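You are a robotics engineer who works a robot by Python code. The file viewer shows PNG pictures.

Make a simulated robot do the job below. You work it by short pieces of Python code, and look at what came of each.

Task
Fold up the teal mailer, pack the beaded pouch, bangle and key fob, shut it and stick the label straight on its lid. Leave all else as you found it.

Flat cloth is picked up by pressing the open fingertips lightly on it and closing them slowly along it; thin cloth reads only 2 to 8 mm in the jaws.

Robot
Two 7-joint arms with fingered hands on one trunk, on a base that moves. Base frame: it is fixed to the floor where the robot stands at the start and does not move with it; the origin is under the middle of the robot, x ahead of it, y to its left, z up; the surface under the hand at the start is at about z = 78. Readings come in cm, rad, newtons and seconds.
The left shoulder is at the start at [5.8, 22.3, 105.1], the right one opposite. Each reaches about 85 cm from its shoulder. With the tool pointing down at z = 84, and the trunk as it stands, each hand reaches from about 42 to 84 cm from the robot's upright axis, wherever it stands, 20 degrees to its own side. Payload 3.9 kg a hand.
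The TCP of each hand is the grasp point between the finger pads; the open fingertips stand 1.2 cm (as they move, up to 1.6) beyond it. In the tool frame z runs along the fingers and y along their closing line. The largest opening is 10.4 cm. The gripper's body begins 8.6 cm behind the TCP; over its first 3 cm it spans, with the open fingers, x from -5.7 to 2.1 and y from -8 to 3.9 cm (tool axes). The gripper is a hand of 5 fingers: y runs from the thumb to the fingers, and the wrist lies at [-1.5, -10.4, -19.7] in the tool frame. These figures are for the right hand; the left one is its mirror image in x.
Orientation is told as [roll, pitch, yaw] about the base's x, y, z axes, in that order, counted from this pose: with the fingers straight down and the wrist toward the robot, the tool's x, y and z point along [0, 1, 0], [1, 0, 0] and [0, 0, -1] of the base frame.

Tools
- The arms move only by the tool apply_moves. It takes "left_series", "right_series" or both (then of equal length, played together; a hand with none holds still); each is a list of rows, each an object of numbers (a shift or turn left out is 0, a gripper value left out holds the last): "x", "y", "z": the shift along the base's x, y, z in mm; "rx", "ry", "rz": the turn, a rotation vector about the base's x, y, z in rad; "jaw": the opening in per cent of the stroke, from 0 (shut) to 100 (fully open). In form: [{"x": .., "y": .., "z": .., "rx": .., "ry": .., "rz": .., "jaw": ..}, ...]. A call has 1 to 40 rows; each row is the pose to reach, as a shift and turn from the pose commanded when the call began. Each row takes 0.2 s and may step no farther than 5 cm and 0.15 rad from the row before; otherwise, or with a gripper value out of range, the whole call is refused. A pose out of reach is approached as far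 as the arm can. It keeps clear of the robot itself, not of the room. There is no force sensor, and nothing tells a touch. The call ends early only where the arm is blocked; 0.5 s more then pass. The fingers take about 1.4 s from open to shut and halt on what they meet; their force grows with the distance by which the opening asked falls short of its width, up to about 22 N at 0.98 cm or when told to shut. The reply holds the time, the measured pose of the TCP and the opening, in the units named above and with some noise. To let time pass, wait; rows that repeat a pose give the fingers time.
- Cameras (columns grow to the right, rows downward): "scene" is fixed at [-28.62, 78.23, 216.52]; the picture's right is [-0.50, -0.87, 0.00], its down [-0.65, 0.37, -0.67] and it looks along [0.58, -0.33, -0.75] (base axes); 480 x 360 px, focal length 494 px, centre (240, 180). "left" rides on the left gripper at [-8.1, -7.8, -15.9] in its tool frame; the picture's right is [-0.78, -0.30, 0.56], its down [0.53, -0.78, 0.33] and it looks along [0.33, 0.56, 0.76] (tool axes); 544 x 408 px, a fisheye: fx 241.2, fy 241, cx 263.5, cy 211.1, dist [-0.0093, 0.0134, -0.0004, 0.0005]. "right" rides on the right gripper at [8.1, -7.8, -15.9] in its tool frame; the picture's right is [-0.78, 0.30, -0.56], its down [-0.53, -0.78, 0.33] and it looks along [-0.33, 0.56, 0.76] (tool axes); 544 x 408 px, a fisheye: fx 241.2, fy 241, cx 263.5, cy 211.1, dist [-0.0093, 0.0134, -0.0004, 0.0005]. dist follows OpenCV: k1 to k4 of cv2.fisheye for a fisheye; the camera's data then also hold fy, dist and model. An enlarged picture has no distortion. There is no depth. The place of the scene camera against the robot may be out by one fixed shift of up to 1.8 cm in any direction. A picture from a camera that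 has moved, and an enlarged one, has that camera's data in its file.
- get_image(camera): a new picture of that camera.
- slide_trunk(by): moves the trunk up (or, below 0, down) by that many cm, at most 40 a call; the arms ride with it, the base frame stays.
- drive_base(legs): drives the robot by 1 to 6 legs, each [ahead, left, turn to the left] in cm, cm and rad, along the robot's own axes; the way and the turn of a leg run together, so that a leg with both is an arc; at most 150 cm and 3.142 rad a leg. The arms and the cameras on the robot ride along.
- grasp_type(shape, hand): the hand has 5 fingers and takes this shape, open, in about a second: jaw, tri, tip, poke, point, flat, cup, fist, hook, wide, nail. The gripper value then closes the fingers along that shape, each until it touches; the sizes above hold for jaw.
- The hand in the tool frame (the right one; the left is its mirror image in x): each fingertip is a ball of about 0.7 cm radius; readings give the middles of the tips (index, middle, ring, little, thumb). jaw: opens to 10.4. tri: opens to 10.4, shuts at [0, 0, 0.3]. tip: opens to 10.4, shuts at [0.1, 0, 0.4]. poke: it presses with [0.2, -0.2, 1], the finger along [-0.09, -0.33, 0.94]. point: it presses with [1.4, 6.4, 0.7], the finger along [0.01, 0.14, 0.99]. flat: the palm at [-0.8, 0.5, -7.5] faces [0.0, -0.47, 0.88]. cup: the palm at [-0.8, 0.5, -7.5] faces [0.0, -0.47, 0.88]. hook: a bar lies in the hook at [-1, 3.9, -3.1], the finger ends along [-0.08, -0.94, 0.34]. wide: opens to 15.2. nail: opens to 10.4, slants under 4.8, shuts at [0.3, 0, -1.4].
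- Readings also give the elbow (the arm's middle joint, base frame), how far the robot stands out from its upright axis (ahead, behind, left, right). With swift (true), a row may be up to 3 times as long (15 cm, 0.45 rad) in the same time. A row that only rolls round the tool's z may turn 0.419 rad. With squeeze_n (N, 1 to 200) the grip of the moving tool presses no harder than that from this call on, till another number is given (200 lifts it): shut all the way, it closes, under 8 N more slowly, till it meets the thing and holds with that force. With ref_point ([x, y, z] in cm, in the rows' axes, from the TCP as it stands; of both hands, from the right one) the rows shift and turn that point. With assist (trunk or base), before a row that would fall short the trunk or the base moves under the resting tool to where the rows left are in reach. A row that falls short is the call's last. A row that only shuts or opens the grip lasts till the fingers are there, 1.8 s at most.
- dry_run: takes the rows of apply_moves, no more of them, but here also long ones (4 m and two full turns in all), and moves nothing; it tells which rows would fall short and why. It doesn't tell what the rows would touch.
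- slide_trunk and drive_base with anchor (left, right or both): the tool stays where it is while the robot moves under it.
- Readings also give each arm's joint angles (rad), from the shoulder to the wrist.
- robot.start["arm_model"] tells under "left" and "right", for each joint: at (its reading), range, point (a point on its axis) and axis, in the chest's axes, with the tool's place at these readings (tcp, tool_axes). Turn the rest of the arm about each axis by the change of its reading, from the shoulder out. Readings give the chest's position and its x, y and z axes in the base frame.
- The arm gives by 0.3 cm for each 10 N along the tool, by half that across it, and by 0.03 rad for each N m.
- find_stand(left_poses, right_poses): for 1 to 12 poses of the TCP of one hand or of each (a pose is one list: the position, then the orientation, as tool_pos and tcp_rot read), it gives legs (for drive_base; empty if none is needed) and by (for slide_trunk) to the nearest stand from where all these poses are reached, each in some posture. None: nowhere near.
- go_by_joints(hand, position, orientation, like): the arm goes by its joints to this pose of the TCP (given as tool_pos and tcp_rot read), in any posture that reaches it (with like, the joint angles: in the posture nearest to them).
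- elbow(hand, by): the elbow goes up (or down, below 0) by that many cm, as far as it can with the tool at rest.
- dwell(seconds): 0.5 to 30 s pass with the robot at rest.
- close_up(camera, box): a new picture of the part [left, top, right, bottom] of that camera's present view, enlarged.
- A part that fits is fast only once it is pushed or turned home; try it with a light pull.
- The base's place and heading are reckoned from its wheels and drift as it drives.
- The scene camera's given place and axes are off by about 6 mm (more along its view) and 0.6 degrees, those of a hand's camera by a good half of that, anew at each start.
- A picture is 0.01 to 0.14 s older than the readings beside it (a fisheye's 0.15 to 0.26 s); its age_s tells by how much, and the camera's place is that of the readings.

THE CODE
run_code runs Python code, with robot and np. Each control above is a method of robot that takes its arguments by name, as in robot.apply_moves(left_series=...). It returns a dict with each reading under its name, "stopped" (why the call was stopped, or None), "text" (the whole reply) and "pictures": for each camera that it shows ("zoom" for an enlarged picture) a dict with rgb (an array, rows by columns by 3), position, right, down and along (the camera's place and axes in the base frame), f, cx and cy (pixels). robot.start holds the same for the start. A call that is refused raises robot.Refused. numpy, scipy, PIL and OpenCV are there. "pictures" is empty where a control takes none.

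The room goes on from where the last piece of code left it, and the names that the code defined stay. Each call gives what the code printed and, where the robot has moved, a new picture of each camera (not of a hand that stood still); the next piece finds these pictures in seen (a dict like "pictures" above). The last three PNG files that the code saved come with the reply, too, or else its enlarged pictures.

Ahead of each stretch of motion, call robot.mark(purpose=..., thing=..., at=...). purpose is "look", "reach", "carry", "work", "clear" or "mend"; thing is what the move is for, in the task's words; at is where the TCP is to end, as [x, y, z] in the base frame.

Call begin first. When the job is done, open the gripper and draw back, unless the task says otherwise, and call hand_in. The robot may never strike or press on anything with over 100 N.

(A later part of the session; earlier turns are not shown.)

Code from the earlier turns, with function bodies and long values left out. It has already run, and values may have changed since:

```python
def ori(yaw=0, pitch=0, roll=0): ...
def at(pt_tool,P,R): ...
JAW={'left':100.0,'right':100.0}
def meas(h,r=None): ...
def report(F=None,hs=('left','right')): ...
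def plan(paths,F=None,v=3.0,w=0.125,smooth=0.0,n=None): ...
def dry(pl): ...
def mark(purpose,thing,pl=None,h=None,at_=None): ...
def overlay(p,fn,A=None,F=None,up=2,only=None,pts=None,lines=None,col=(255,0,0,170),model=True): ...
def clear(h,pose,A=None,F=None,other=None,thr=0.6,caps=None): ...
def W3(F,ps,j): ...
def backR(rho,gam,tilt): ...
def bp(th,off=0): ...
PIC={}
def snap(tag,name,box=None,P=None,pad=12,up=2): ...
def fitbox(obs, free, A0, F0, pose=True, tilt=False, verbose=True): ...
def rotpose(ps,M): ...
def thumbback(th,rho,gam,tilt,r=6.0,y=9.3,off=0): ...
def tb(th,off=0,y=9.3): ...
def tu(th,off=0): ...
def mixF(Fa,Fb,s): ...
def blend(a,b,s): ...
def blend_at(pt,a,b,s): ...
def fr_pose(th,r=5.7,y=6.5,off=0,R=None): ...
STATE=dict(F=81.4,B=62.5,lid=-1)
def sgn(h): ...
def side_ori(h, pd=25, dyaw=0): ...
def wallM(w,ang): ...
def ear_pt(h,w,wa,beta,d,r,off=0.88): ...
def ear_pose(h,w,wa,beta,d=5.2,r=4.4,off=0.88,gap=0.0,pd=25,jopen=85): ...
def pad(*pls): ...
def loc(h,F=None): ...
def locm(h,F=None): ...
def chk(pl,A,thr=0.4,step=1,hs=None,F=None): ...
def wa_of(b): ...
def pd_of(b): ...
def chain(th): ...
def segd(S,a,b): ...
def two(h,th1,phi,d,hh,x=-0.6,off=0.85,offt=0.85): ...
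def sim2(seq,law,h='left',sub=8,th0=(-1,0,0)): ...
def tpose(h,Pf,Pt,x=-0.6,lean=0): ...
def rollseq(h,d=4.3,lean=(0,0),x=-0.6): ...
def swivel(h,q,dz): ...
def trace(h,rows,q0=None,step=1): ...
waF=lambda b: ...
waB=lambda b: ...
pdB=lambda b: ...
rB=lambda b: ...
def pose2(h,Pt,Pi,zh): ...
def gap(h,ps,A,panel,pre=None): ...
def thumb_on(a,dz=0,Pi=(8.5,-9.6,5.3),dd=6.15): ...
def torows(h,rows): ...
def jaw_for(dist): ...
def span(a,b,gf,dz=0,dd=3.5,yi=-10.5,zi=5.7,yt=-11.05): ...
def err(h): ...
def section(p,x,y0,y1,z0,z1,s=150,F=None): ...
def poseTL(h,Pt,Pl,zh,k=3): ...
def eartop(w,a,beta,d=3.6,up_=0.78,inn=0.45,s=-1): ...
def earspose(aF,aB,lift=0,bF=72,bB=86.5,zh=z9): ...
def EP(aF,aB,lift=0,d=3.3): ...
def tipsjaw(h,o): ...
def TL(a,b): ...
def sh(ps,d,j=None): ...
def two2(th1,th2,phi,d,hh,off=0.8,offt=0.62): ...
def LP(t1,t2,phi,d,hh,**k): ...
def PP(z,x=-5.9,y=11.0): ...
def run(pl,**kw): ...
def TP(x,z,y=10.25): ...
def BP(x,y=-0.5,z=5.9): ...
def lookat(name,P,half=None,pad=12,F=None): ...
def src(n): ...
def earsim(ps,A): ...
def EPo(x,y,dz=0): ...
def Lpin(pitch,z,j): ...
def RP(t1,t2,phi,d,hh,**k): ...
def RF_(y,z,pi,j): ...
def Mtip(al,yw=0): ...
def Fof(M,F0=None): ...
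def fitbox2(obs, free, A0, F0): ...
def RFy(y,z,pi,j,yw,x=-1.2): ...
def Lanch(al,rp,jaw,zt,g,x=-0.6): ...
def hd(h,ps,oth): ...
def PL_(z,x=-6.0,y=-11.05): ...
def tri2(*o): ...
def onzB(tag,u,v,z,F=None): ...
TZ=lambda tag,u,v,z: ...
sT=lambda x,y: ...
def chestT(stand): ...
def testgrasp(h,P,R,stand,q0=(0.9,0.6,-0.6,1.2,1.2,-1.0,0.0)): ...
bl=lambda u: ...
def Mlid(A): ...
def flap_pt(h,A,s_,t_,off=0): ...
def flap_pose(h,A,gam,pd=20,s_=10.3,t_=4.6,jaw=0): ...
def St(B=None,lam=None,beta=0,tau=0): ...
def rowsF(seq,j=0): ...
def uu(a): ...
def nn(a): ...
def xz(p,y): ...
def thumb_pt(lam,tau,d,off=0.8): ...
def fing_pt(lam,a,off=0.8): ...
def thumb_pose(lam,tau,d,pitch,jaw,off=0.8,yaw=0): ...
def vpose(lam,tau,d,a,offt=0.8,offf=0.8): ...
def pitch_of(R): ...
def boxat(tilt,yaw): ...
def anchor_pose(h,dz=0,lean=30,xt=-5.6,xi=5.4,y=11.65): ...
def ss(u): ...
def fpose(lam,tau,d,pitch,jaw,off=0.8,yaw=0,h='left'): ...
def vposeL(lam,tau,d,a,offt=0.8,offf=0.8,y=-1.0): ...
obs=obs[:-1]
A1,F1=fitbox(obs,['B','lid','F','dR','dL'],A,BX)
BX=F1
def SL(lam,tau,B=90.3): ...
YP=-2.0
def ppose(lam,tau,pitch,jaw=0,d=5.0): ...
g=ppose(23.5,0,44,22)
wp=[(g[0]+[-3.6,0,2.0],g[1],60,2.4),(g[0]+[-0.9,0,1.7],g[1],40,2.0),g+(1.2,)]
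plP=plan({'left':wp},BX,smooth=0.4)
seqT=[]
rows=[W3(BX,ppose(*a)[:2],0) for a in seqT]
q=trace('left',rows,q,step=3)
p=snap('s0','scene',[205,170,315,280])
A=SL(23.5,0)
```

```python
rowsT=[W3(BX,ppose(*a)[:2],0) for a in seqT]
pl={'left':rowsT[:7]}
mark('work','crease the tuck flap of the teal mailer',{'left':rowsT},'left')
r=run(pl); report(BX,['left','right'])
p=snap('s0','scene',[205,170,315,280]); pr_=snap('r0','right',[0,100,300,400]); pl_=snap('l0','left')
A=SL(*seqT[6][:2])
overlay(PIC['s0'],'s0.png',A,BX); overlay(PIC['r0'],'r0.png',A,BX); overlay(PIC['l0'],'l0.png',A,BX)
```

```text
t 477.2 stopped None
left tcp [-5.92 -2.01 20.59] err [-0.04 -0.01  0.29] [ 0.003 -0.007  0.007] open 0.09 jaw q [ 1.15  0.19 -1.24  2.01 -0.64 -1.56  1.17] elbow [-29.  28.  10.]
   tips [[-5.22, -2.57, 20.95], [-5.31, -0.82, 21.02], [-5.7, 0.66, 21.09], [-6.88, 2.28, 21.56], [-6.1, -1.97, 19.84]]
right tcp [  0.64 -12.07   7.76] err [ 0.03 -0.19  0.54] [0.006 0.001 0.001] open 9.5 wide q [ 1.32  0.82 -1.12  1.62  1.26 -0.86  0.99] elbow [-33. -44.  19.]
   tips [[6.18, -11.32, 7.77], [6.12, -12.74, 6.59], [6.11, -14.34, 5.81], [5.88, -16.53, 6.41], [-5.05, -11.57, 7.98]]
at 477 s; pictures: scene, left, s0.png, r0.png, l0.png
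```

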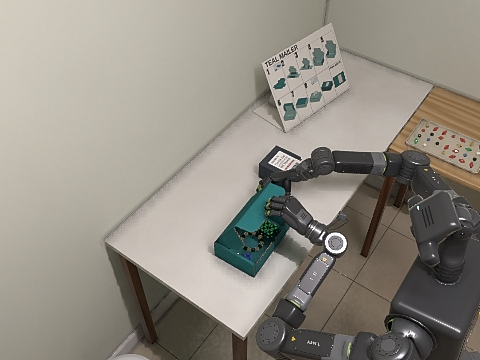

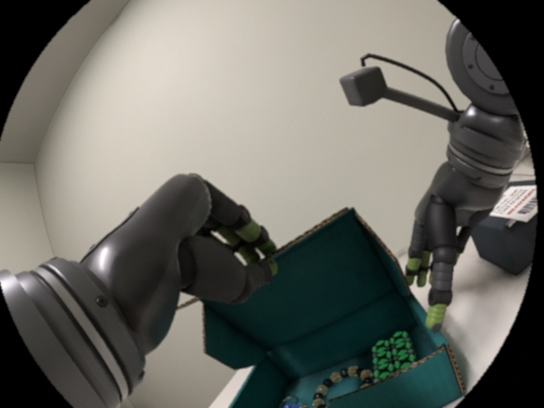

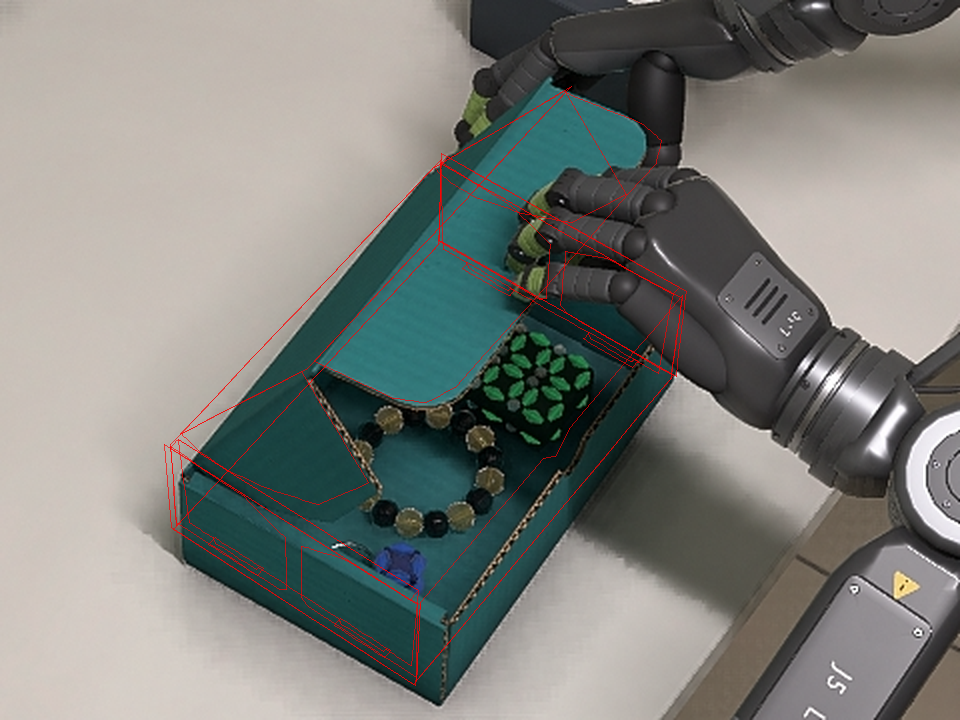

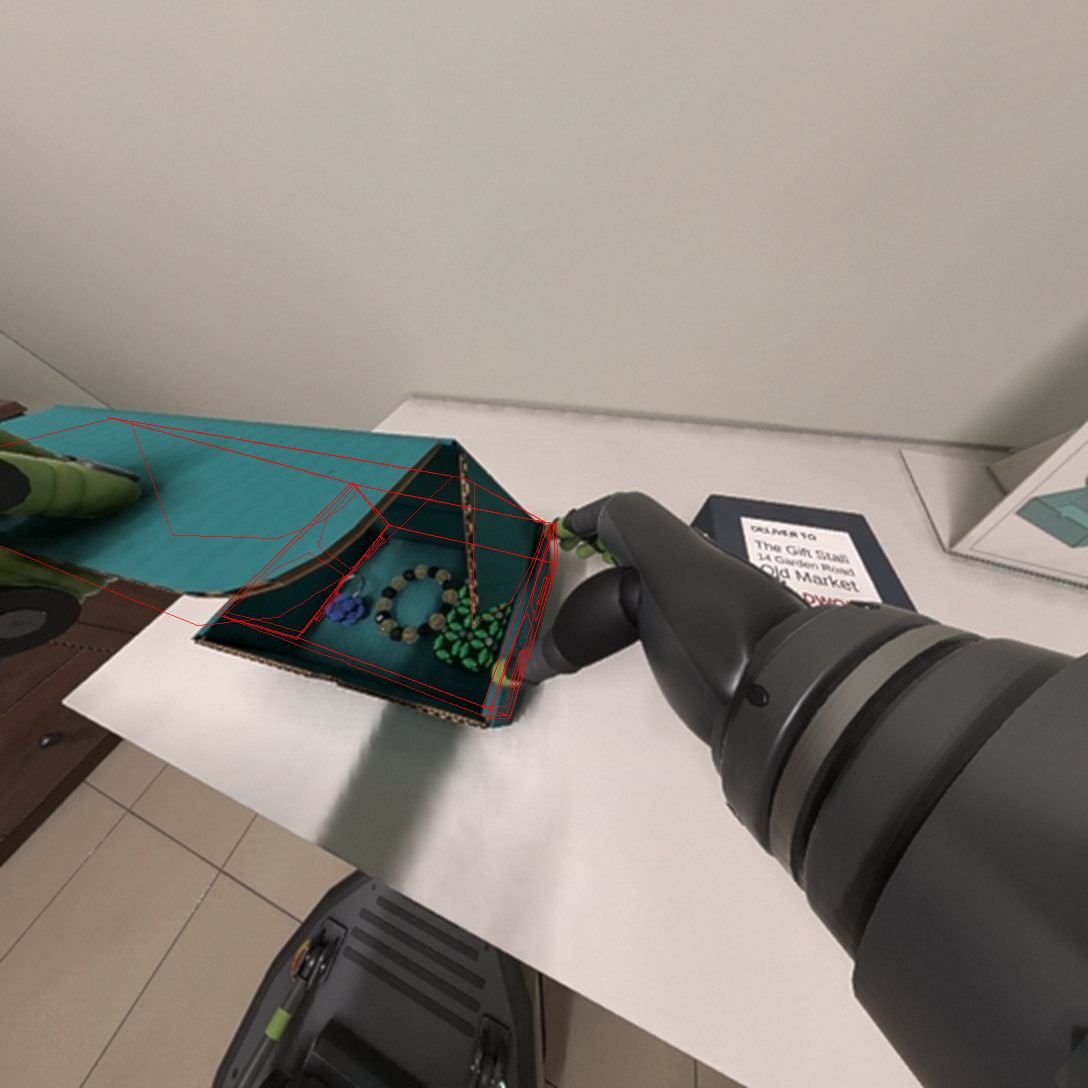

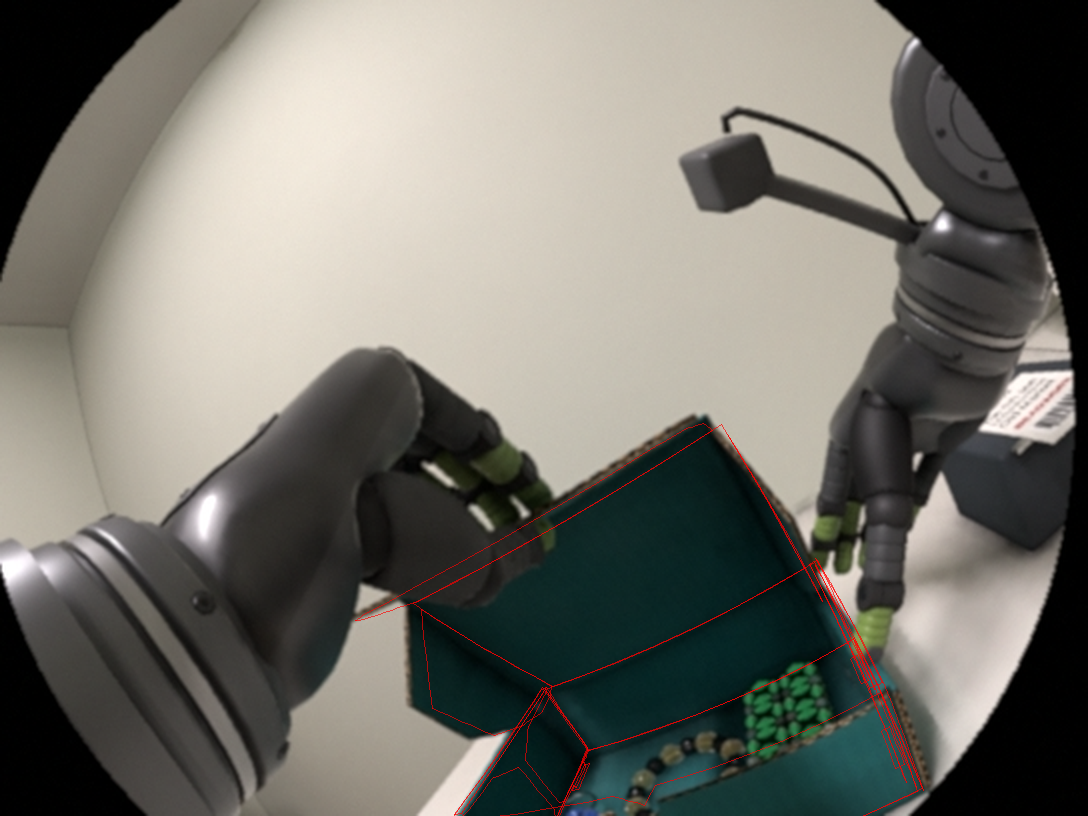

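```python
A=SL(29,50)
obs=[('s0','oL',1,184,561),('s0','oL',2,180,482),('s0','oL',0,440,704),('s0','oL',3,442,620),('s0','lid',2,311,375),('s0','lid',3,548,77),('s0','lid',1,195,470),('s0','dL',5,380,493),('s0','dL',4,322,521),
     ('r0','lid',3,454,441),('r0','dR',5,474,622),('r0','oL',3,194,638),('r0','oR',3,490,728),
     ('l0','lid',3,703,416),('l0','dL',5,411,705),('l0','dL',4,474,738),('l0','oR',3,890,690),('l0','oR',0,928,787)]
A1,F1=fitbox(obs,['B','lid','F','dR','dL'],A,BX)
print('lam',A1['B']+A1['lid']-90, BX.l(F1.o)); report(F1,['left','right'])
p=snap('r1','right',[230,150,330,250]); overlay(p,'r1.png',A1,F1)
p=snap('l1','left',[380,235,470,345])
p=snap('s1','scene',[218,232,258,262])
```

```text
s0 oL 1 0.17;  s0 oL 2 0.34;  s0 oL 0 0.2;  s0 oL 3 0.26;  s0 lid 2 0.12;  s0 lid 3 0.12;  s0 lid 1 0.38;  s0 dL 5 0.16;  s0 dL 4 0.43;  r0 lid 3 0.2;  r0 dR 5 0.51;  r0 oL 3 0.14;  r0 oR 3 0.35;  l0 lid 3 0.16;  l0 dL 5 0.15;  l0 dL 4 0.3;  l0 oR 3 0.16;  l0 oR 0 0.35;
pose in T [ 17.08 -29.17  -0.08] 2.7 tilt [-0. -0.] {'B': np.float64(89.3), 'lid': np.float64(30.1), 'F': np.float64(89.0), 'dR': np.float64(83.3), 'dL': np.float64(85.9)}
lam 29.309701439842854 [-0.949  0.504 -0.001]
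t 477.2 stopped None
left tcp [-5.13 -2.19 20.59] err [-0.04 -0.01  0.29] [ 0.002 -0.007  0.007] open 0.09 jaw q [ 1.15  0.19 -1.24  2.01 -0.64 -1.56  1.17] elbow [-26.  29.  10.]
   tips [[-4.46, -2.79, 20.96], [-4.44, -1.04, 21.02], [-4.74, 0.46, 21.09], [-5.81, 2.15, 21.57], [-5.3, -2.14, 19.84]]
right tcp [  0.78 -12.66   7.76] err [ 0.01 -0.19  0.54] [0.006 0.001 0.001] open 9.5 wide q [ 1.32  0.82 -1.12  1.62  1.26 -0.86  0.99] elbow [-35. -42.  19.]
   tips [[6.35, -12.26, 7.77], [6.2, -13.67, 6.59], [6.09, -15.27, 5.81], [5.72, -17.44, 6.41], [-4.87, -11.79, 7.98]]
at 477 s; pictures: r1.png, l1.png, s1.png
```

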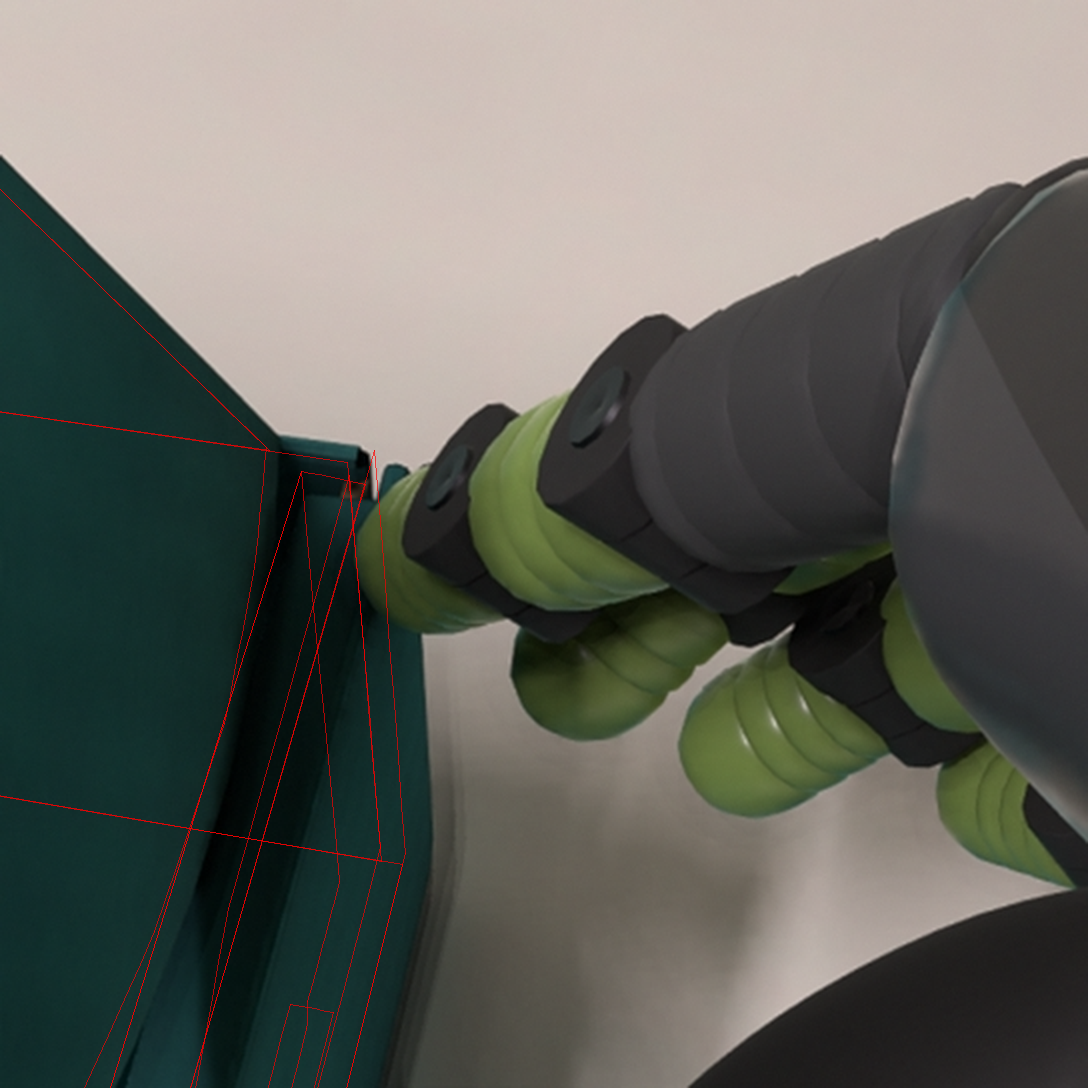

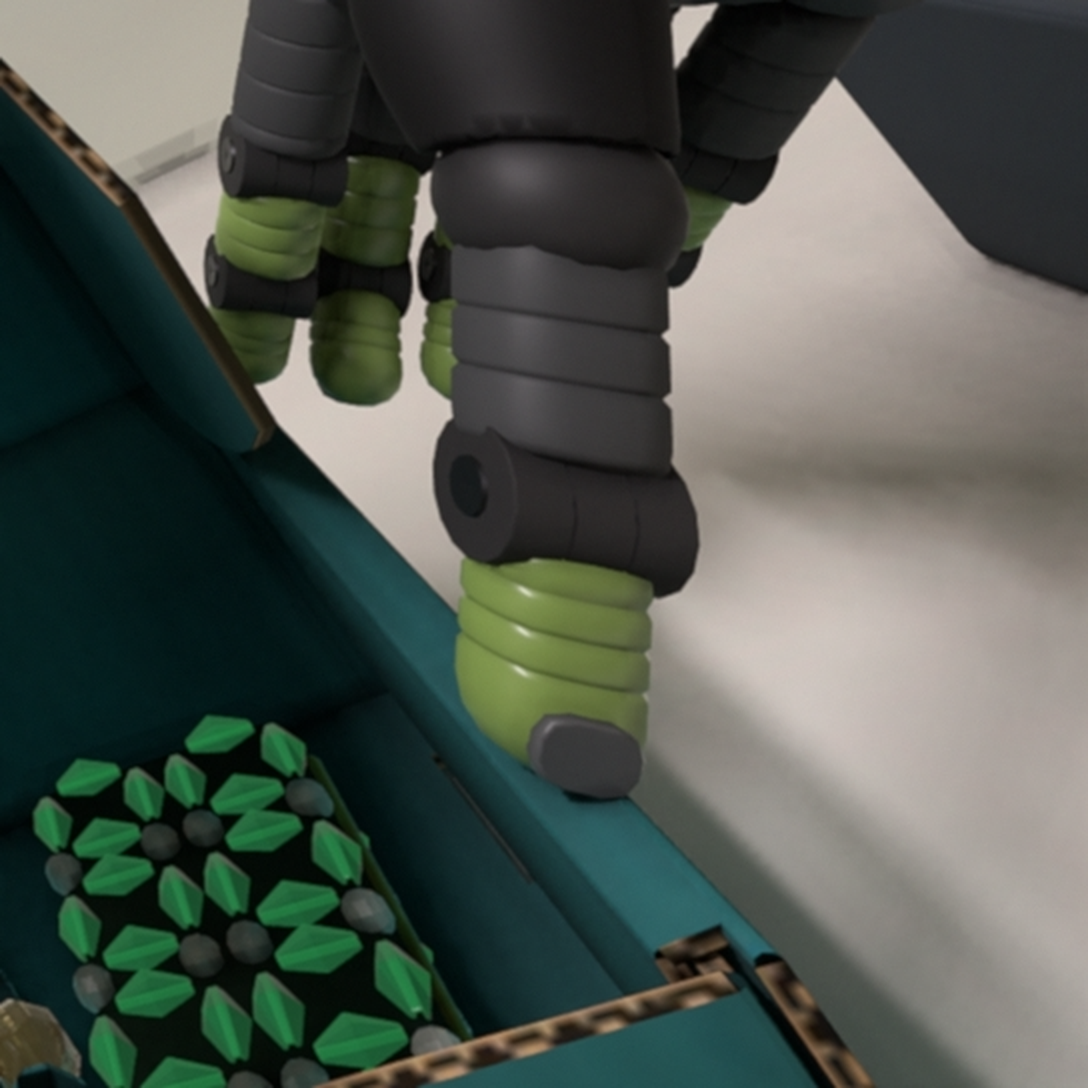

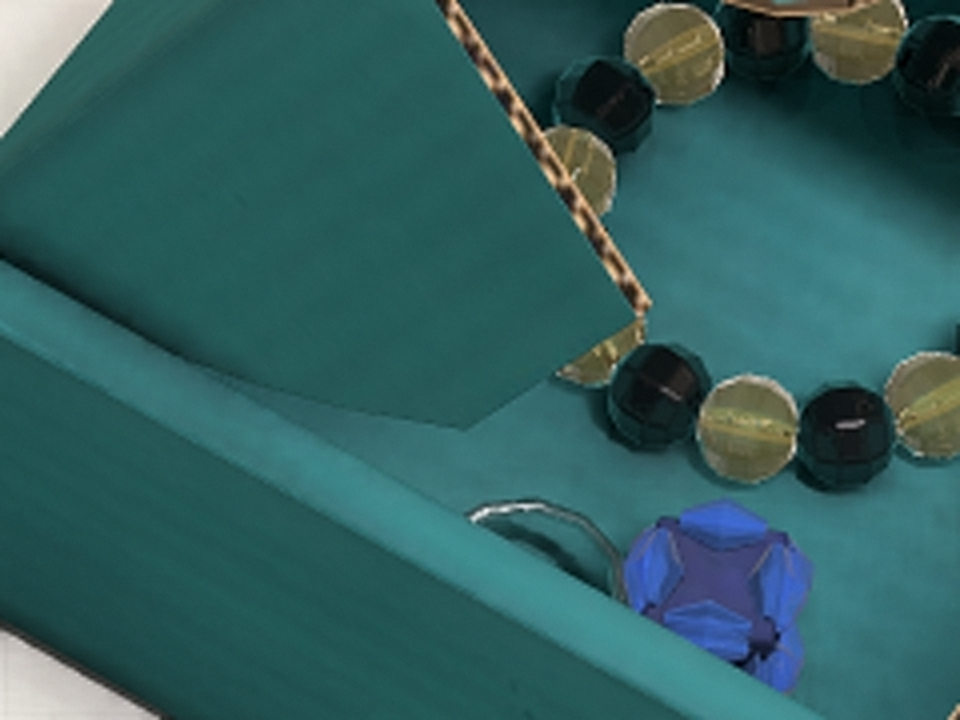

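```python
BX=F1; HH=np.array([7.56,7.25])
cl=loc('left',BX); P0=cl[0]+cl[1]@np.array([0,0,0.35]); C=HH+14.5*uu(29.3)
rel=P0[[0,2]]-C; d0=np.linalg.norm(rel); ph0=np.degrees(np.arctan2(-rel[0],rel[1])); p0=pitch_of(cl[1]); print(d0,ph0,p0,P0)
rows=[]
for u in [0.08,0.22,0.38,0.54,0.7,0.85,0.95,1.0]:
    ph=ph0+(127-ph0)*u; d=d0-0.15*u
    R=blend(cl,(cl[0],ori(0,88,0)),u)[1]
    rows.append(W3(BX,at([0,0,0.35],xz(C+d*uu(ph),P0[1]),R),0))
pl={'left':rows}; r_=dry(pl)
print(clear('left',rows[-1],SL(29.3,95),other=(*meas('right'),JAW['right']),thr=1.5))
mark('work','crease the tuck flap of the teal mailer',pl,'left')
r=run(pl); report(BX,['left','right'])
p=snap('s0','scene',[205,170,315,280]); pr_=snap('r0','right',[0,100,300,400]); pl_=snap('l0','left')
A=SL(29.3,95,89.5)
overlay(PIC['s0'],'s0.png',A,BX); overlay(PIC['r0'],'r0.png',A,BX); overlay(PIC['l0'],'l0.png',A,BX)
```

```text
5.244364064391465 87.31986401701454 61.82018958672984 [-4.775 -2.201 20.14 ]
dry 8 every row is in reach
left fingertips at the last pose, as now bent (base frame): [[51.0, 23.9, 95.4], [50.2, 25.4, 95.5], [49.1, 26.6, 95.3], [47.2, 27.4, 95.3], [50.6, 24.3, 93.9]]
['tuck:f0d -0.7']
t 479.3 stopped None
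left tcp [-4.21 -2.21 17.12] err [-0.26 -0.01  0.28] [ 0.    -0.013  0.004] open 0.19 jaw q [ 1.08  0.2  -1.48  1.7  -1.26 -1.51  1.58] elbow [-27.  29.   7.]
   tips [[-3.8, -2.77, 17.74], [-3.78, -1.17, 17.94], [-4.14, 0.63, 17.78], [-5.49, 2.08, 17.57], [-4.02, -2.14, 16.07]]
right tcp [  0.72 -12.67   7.79] err [-0.05 -0.21  0.57] [ 0.003  0.001 -0.001] open 9.46 wide q [ 1.33  0.82 -1.12  1.62  1.26 -0.86  1.  ] elbow [-35. -42.  19.]
   tips [[6.23, -12.39, 7.72], [6.13, -13.69, 6.62], [6.02, -15.3, 5.85], [5.65, -17.46, 6.45], [-4.66, -11.77, 7.89]]
at 479 s; pictures: scene, left, s0.png, r0.png, l0.png
```

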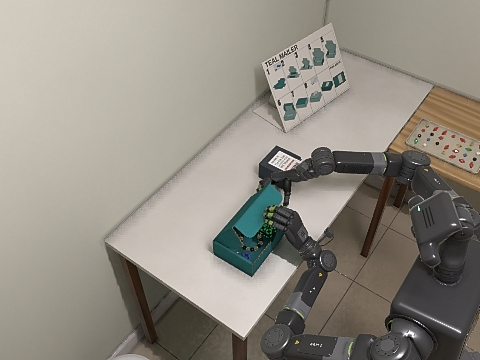

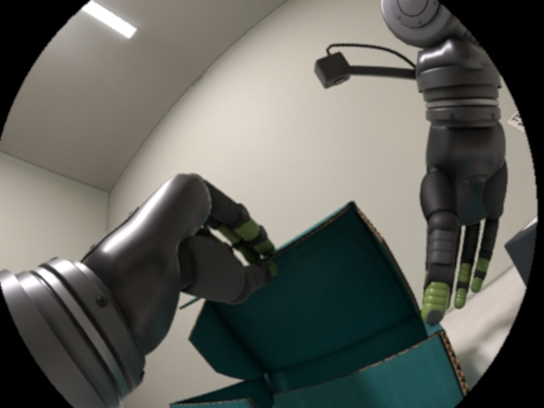

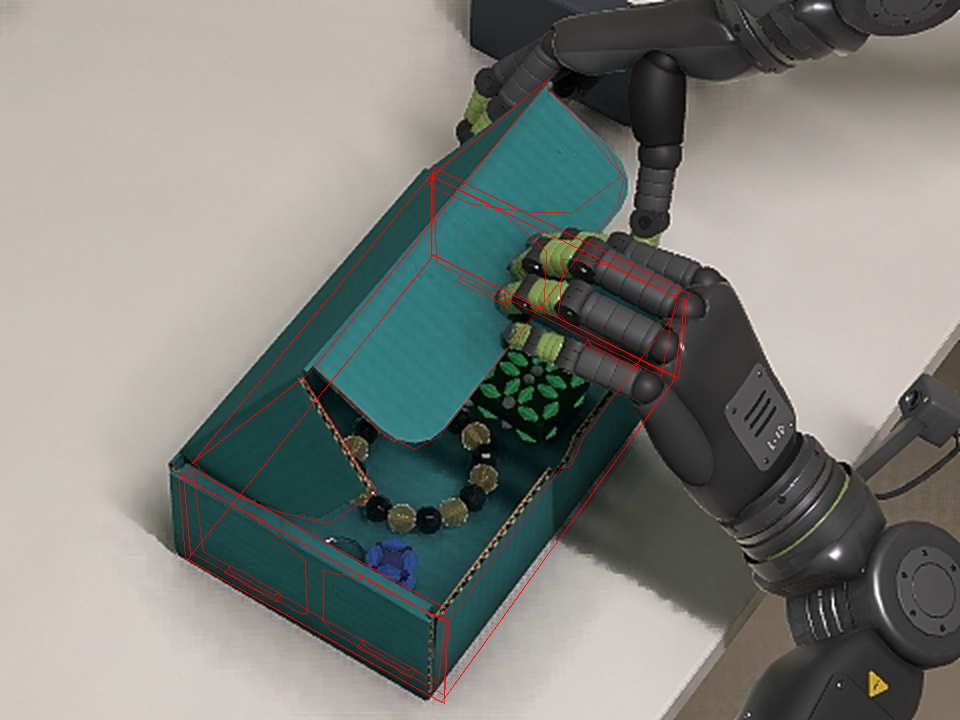

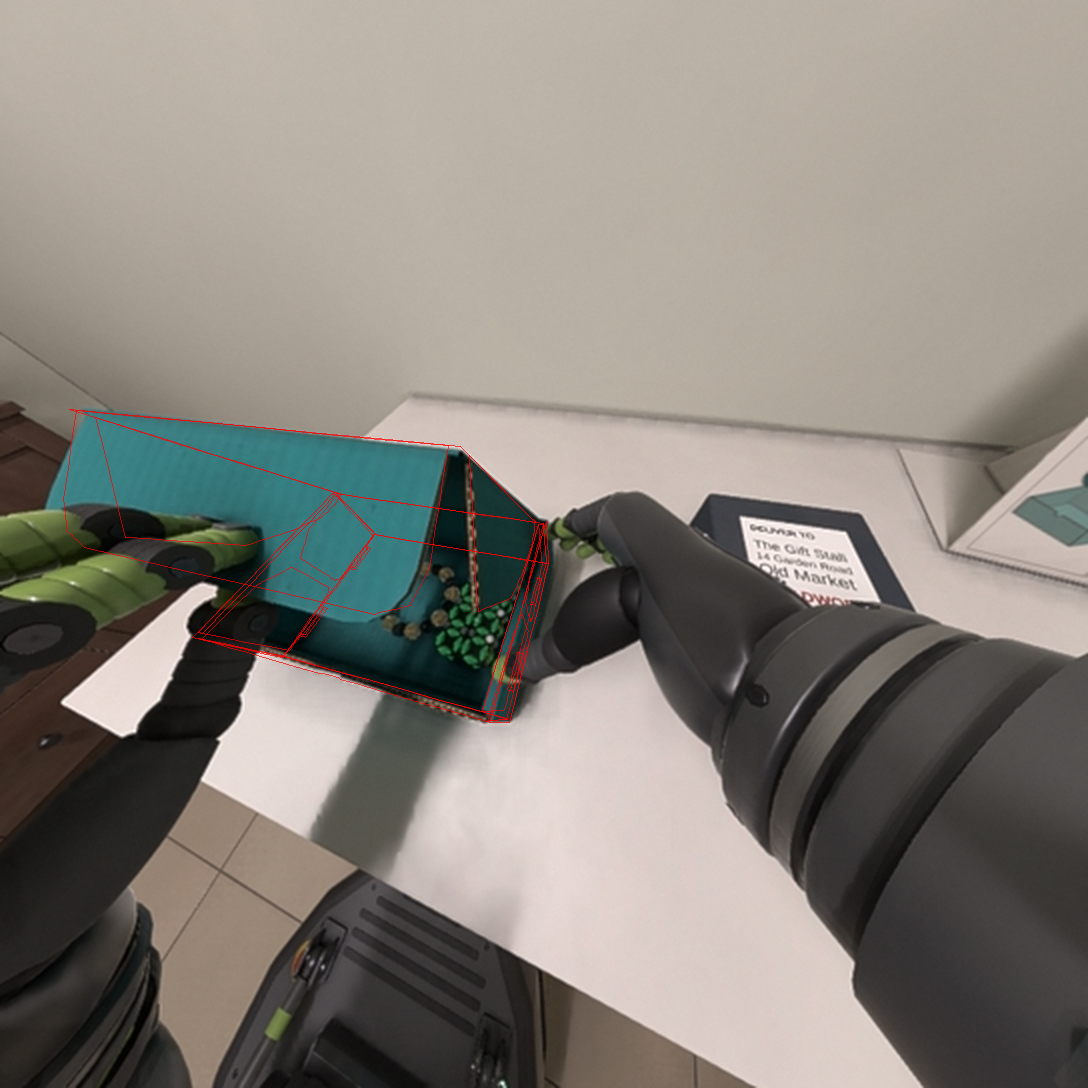

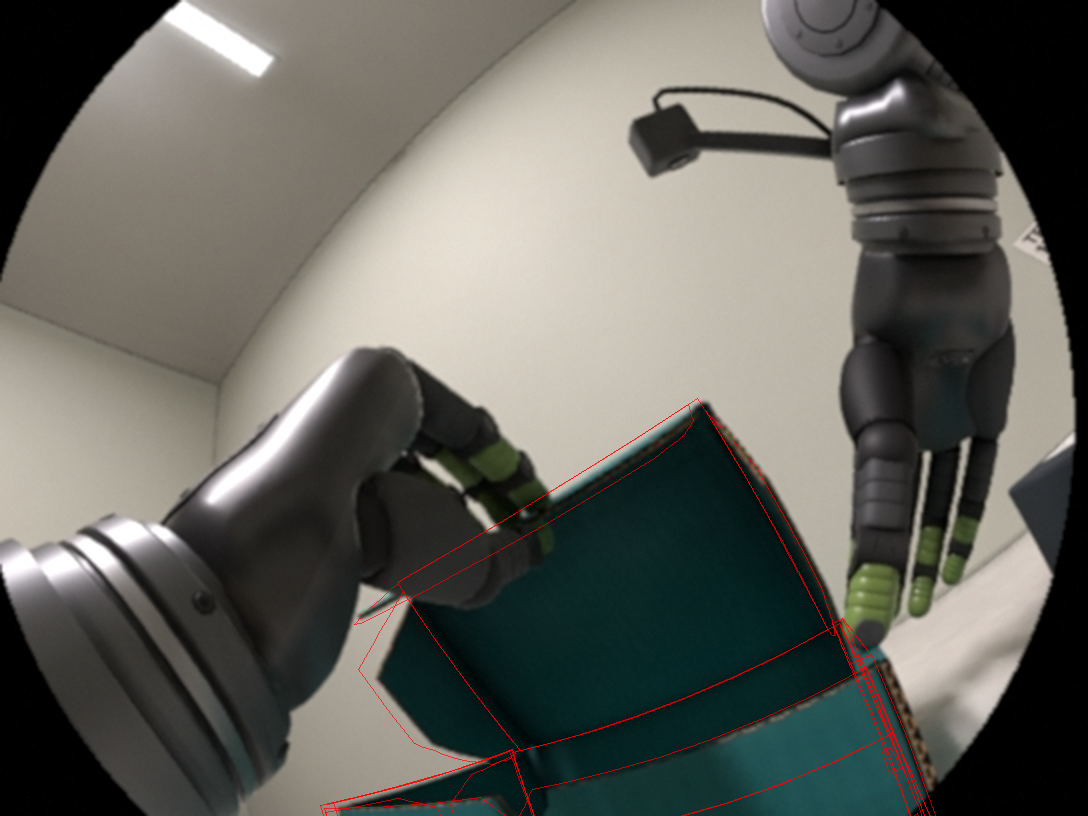

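```python
A=SL(29.3,93,89.5)
obs=[('s0','oL',1,177,552),('s0','oL',2,170,465),('s0','oL',0,428,699),('s0','oL',3,429,613),('s0','lid',2,303,373),('s0','lid',3,548,84),('s0','dL',5,372,493),('s0','B',3,428,170),
     ('r0','lid',3,460,452),('r0','dR',5,477,611),('r0','oR',3,490,724),
     ('l0','lid',3,705,404),('l0','dL',5,379,678),('l0','oR',3,886,659)]
A1,F1=fitbox(obs,['B','lid','dR','dL'],A,BX)
print('lam',A1['B']+A1['lid']-90, BX.l(F1.o)); BX=F1; report(BX,['left','right'])
cl=loc('left',BX); YV=-1.6
def tpose(px,pz,pitch,jaw): return at(tipsjaw('left',jaw*0.104)[4],[px,YV,pz],ori(0,pitch,0))+(jaw,)
hov=at(tipsjaw('left',10.4)[1],xz(fing_pt(24,1.6,2.3),YV+1.1),ori(0,10,0))+(100,)
print('hover',np.round(hov[0],1))
wp=[tpose(-4.9,15.8,84,50)+(2.0,),tpose(-8.6,16.0,66,85)+(2.5,),tpose(-9.0,18.3,36,100)+(2.5,),(hov[0]+[-0.4,0,1.6],ori(0,17,0),100,2.0),hov+(1.2,)]
pl=plan({'left':wp},BX,smooth=0.5); N=len(pl['left']); print(N)
chk(pl,lambda i: SL(29,[90,80,68,58,55][min(i,4)]),thr=1.0); print('--'); chk({'left':pl['left'][4:]},SL(23,50),thr=1.0)
an=anchor_pose('right',0,38,-5.5,5.2,11.35); cr=loc('right',BX)
keyt=[0,5,8,10,13,N]; keys=[cr+(JAW['right'],),cr+(JAW['right'],),(cr[0]+[0,0.05,1.25],cr[1],JAW['right']),(an[0]+[0,0,0.25],an[1],an[2]),(an[0]+[0,0,-1.45],an[1],an[2]),(an[0]+[0,0,-1.45],an[1],an[2])]
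rowsR=[]
for i in range(1,N+1):
    k=min(np.searchsorted(keyt,i,side='left')-1,len(keys)-2); u=(i-keyt[k])/max(keyt[k+1]-keyt[k],1e-6)
    rowsR.append(W3(BX,blend(keys[k],keys[k+1],u),keys[k][2]*(1-u)+keys[k+1][2]*u))
pl['right']=rowsR; print(np.round(cr[0],2),np.round(an[0],2),an[2],JAW['right'])
q=trace('left',pl['left'],step=3); r_=dry(pl)
```

```text
s0 oL 1 0.19;  s0 oL 2 0.01;  s0 oL 0 0.12;  s0 oL 3 0.29;  s0 lid 2 0.02;  s0 lid 3 0.22;  s0 dL 5 0.34;  s0 B 3 0.24;  r0 lid 3 0.25;  r0 dR 5 0.02;  r0 oR 3 0.24;  l0 lid 3 0.16;  l0 dL 5 0.2;  l0 oR 3 0.48;
pose in T [ 17.49 -29.2   -0.08] 1.3 tilt [0. 0.] {'B': np.float64(86.2), 'lid': np.float64(36.0), 'dR': np.float64(86.4), 'dL': np.float64(88.6)}
lam 32.19533090666755 [ 0.411 -0.058 -0.003]
t 479.3 stopped None
left tcp [-4.57 -2.27 17.12] err [-0.26 -0.02  0.28] [ 0.    -0.013  0.004] open 0.19 jaw q [ 1.08  0.2  -1.48  1.7  -1.26 -1.51  1.58] elbow [-29.  29.   7.]
   tips [[-4.14, -2.82, 17.75], [-4.16, -1.22, 17.94], [-4.57, 0.57, 17.78], [-5.95, 1.99, 17.57], [-4.38, -2.19, 16.07]]
right tcp [  0.62 -12.6    7.79] err [-0.04 -0.21  0.57] [ 0.003  0.001 -0.001] open 9.46 wide q [ 1.33  0.82 -1.12  1.62  1.26 -0.86  1.  ] elbow [-34. -43.  19.]
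   tips [[6.12, -12.19, 7.73], [6.05, -13.49, 6.62], [5.99, -15.1, 5.85], [5.67, -17.27, 6.46], [-4.78, -11.83, 7.89]]
hover [-1.5 -1.6 19.3]
16
0 left ['tuck:f0d -0.2']
1 left ['tuck:f0d 0.2']
2 left ['tuck:f1d 0.6']
14 left ['tuck:t1 0.6']
15 left ['tuck:t1 0.4']
--
0 left ['tuck:f0d -0.0']
[  0.66 -12.39   7.23] [ -0.14 -11.75   8.22] 88.72170327399915 91.62482069190757
0 0.0 [ 1.05  0.21 -1.44  1.71 -1.26 -1.47  1.57] el [-29.  29.   7.] wr [-25.  -1.   8.] 44.0
3 0.0 [ 1.    0.22 -1.32  1.82 -1.2  -1.38  1.45] el [-30.  29.   6.] wr [-26.  -0.  11.] 42.0
6 0.0 [ 0.97  0.13 -1.12  2.03 -0.82 -1.46  1.04] el [-31.  26.   5.] wr [-29.  -0.  20.] 37.0
9 0.0 [ 1.05 -0.02 -0.88  1.98 -0.44 -1.65  0.77] el [-29.  22.   7.] wr [-26.  -0.  28.] 38.0
12 0.0 [ 1.2  -0.13 -0.69  1.76 -0.14 -1.83  0.67] el [-26.  19.  12.] wr [-20.  -0.  35.] 43.0
15 0.0 [ 1.31 -0.13 -0.65  1.55  0.09 -1.89  0.7 ] el [-25.  19.  15.] wr [-15.  -0.  37.] 48.0
dry 16 every row is in reach
left fingertips at the last pose, as now bent (base frame): [[53.5, 25.9, 97.0], [52.9, 27.4, 97.0], [52.0, 28.8, 97.3], [50.9, 30.0, 98.7], [51.8, 25.7, 96.8]]
right fingertips at the last pose, as now bent (base frame): [[62.9, 20.3, 84.9], [63.4, 19.1, 83.8], [64.0, 17.6, 83.1], [64.7, 15.6, 83.6], [52.9, 15.8, 85.1]]
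at 479 s; pictures: scene
```

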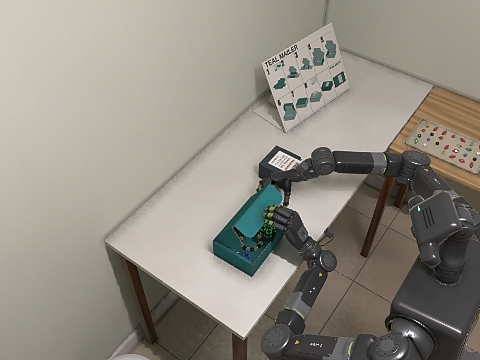

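```python
hov=at(tipsjaw('left',10.4)[1],xz(fing_pt(24,1.5,1.7),YV+1.1),ori(0,9,0))+(100,)
wp=[tpose(-5.1,15.8,84,50)+(2.0,),tpose(-8.8,16.0,66,85)+(2.5,),tpose(-9.3,18.3,36,100)+(2.5,),(hov[0]+[-0.3,0,1.8],ori(0,16,0),100,2.0),hov+(1.2,)]
pl=plan({'left':wp},BX,smooth=0.5,n=16); pl['right']=rowsR
chk({'left':pl['left'][4:]},SL(29,55),thr=1.0); r_=dry(pl)
mark('reach','lid and tuck flap of the teal mailer',pl,'left')
r=run(pl,squeeze_n=200); report(BX,['left','right'])
p=snap('s0','scene',[205,170,315,280]); pr_=snap('r0','right',[0,100,300,400]); pl_=snap('l0','left')
A=SL(24,55,88)
overlay(PIC['s0'],'s0.png',A,BX); overlay(PIC['r0'],'r0.png',A,BX); overlay(PIC['l0'],'l0.png',A,BX)
```

```text
dry 16 every row is in reach
left fingertips at the last pose, as now bent (base frame): [[52.9, 25.6, 96.9], [52.4, 27.1, 97.0], [51.4, 28.6, 97.3], [50.4, 29.7, 98.6], [51.2, 25.5, 96.8]]
right fingertips at the last pose, as now bent (base frame): [[62.9, 20.3, 84.9], [63.4, 19.1, 83.8], [64.0, 17.6, 83.1], [64.7, 15.6, 83.6], [52.9, 15.8, 85.1]]
t 483.1 stopped None
left tcp [-2.05 -1.58 19.03] err [ 0.01  0.02 -0.26] [ 0.003  0.004 -0.003] open 9.67 jaw q [ 1.42  0.   -0.84  1.57  0.34 -1.88  0.9 ] elbow [-23.  23.  18.]
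   tips [[3.72, -2.19, 19.59], [3.86, -0.5, 19.54], [3.79, 1.19, 19.83], [3.36, 2.73, 21.78], [-7.85, -1.56, 17.95]]
right tcp [ -0.18 -11.94   7.86] err [-0.04 -0.2   1.09] [ 0.015  0.006 -0.003] open 9.06 wide q [ 1.31  0.83 -1.11  1.66  1.24 -0.86  1.04] elbow [-35. -43.  19.]
   tips [[5.13, -11.47, 7.67], [5.02, -12.76, 6.65], [5.07, -14.36, 5.86], [4.91, -16.69, 6.28], [-5.6, -11.24, 8.04]]
at 485 s; pictures: scene, right, left, s0.png, r0.png, l0.png
```

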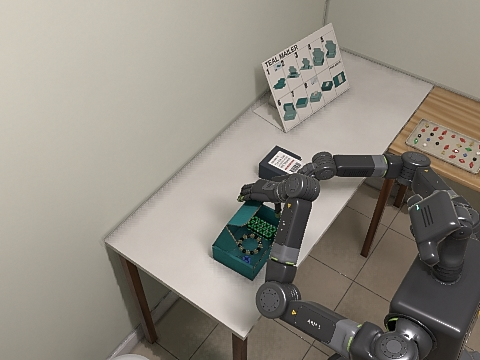

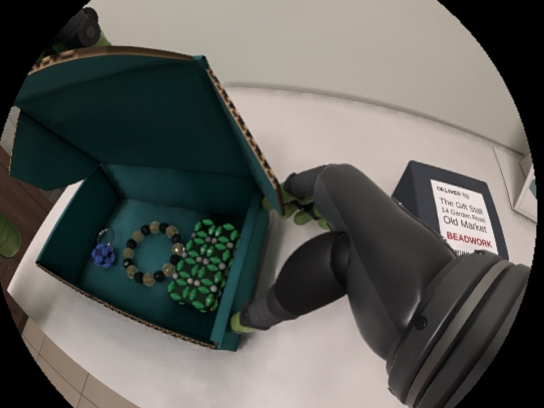

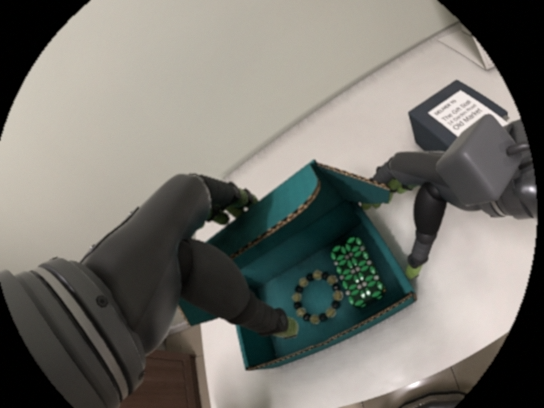

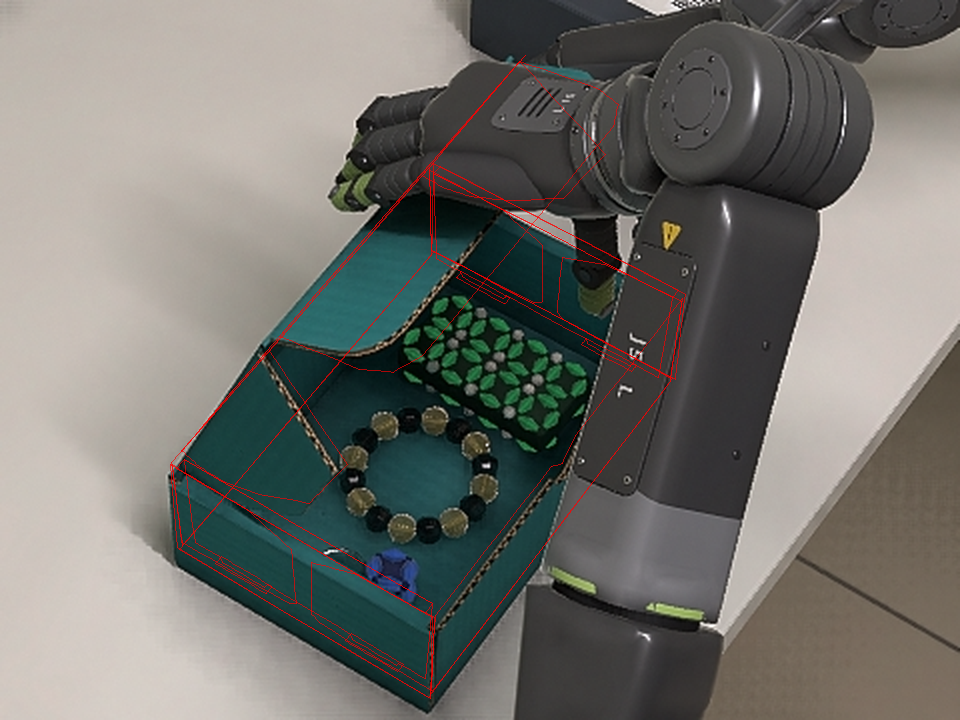

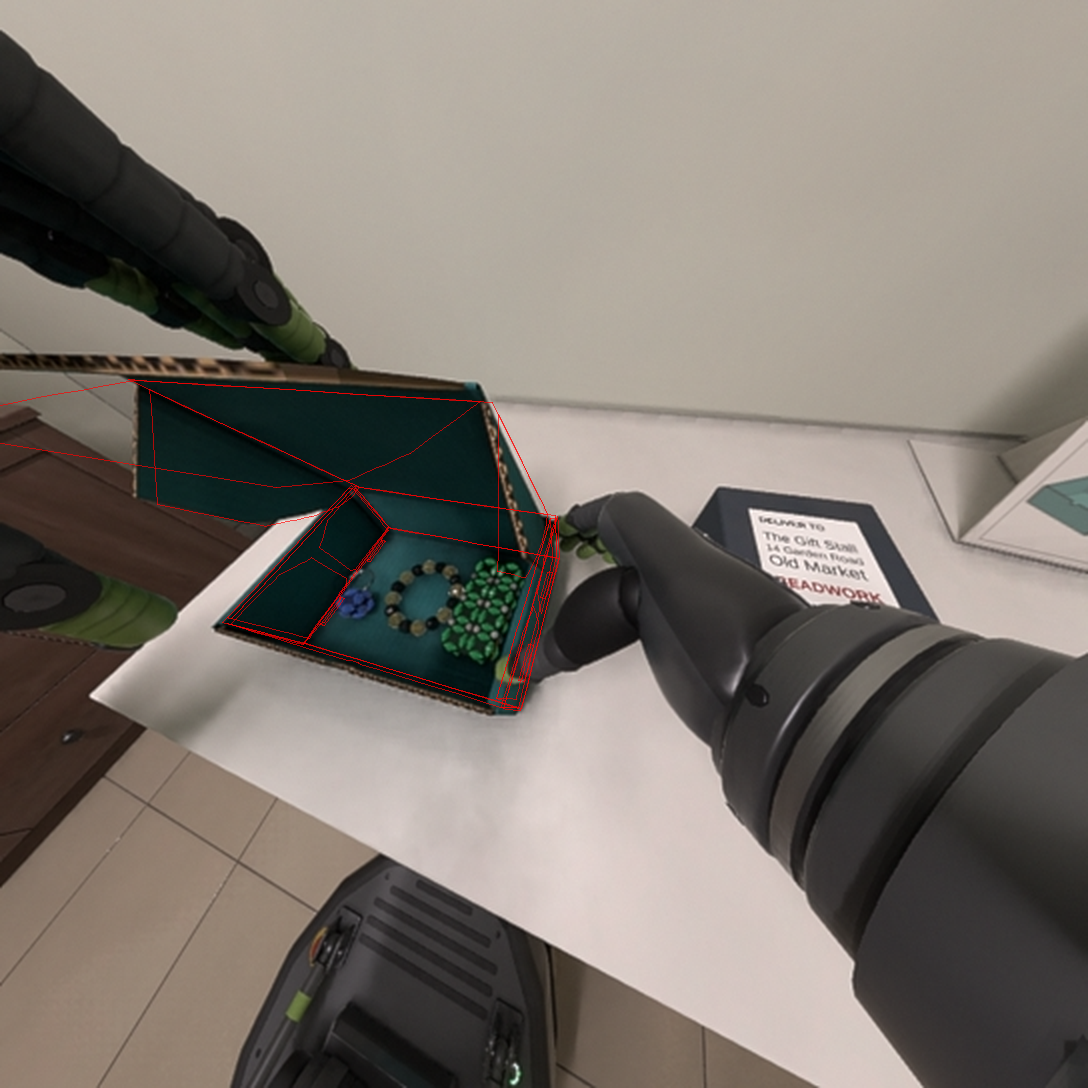

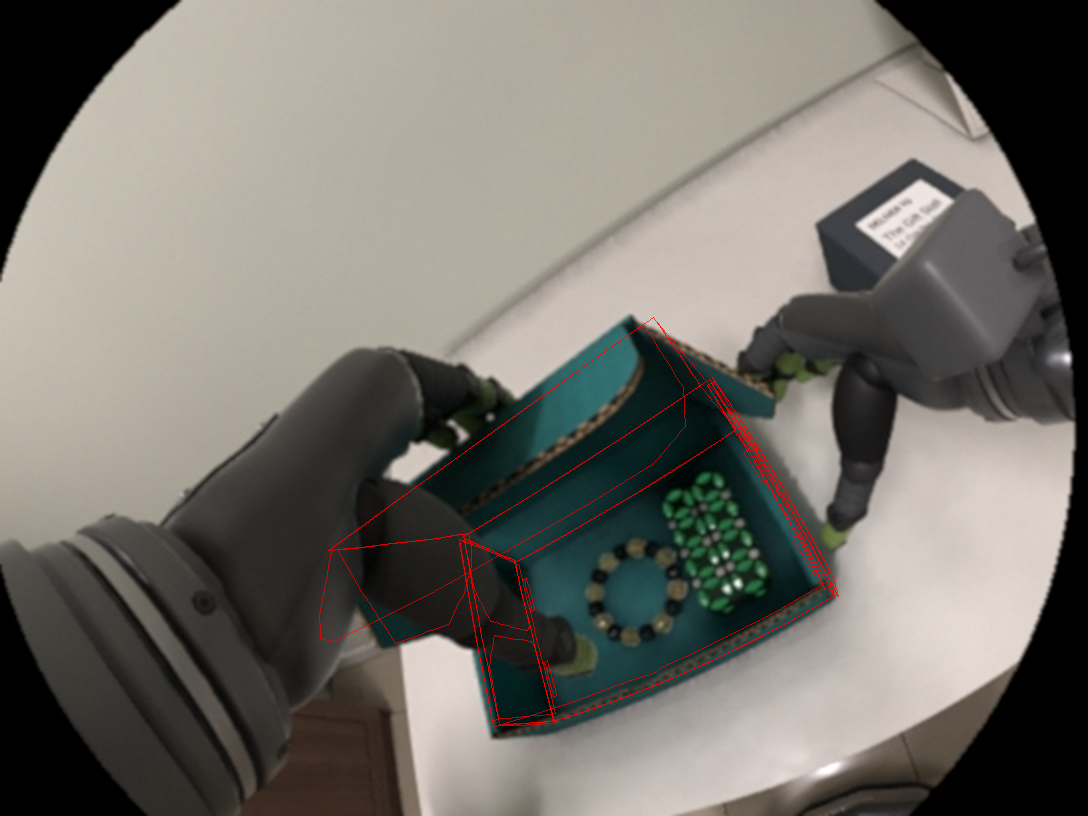

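```python
p=snap('r1','right',[170,40,330,260])
p=snap('l1','left',[290,140,430,280])
p=snap('s1','scene',[215,215,265,265])
```

```text
at 489 s; pictures: r1.png, l1.png, s1.png
```

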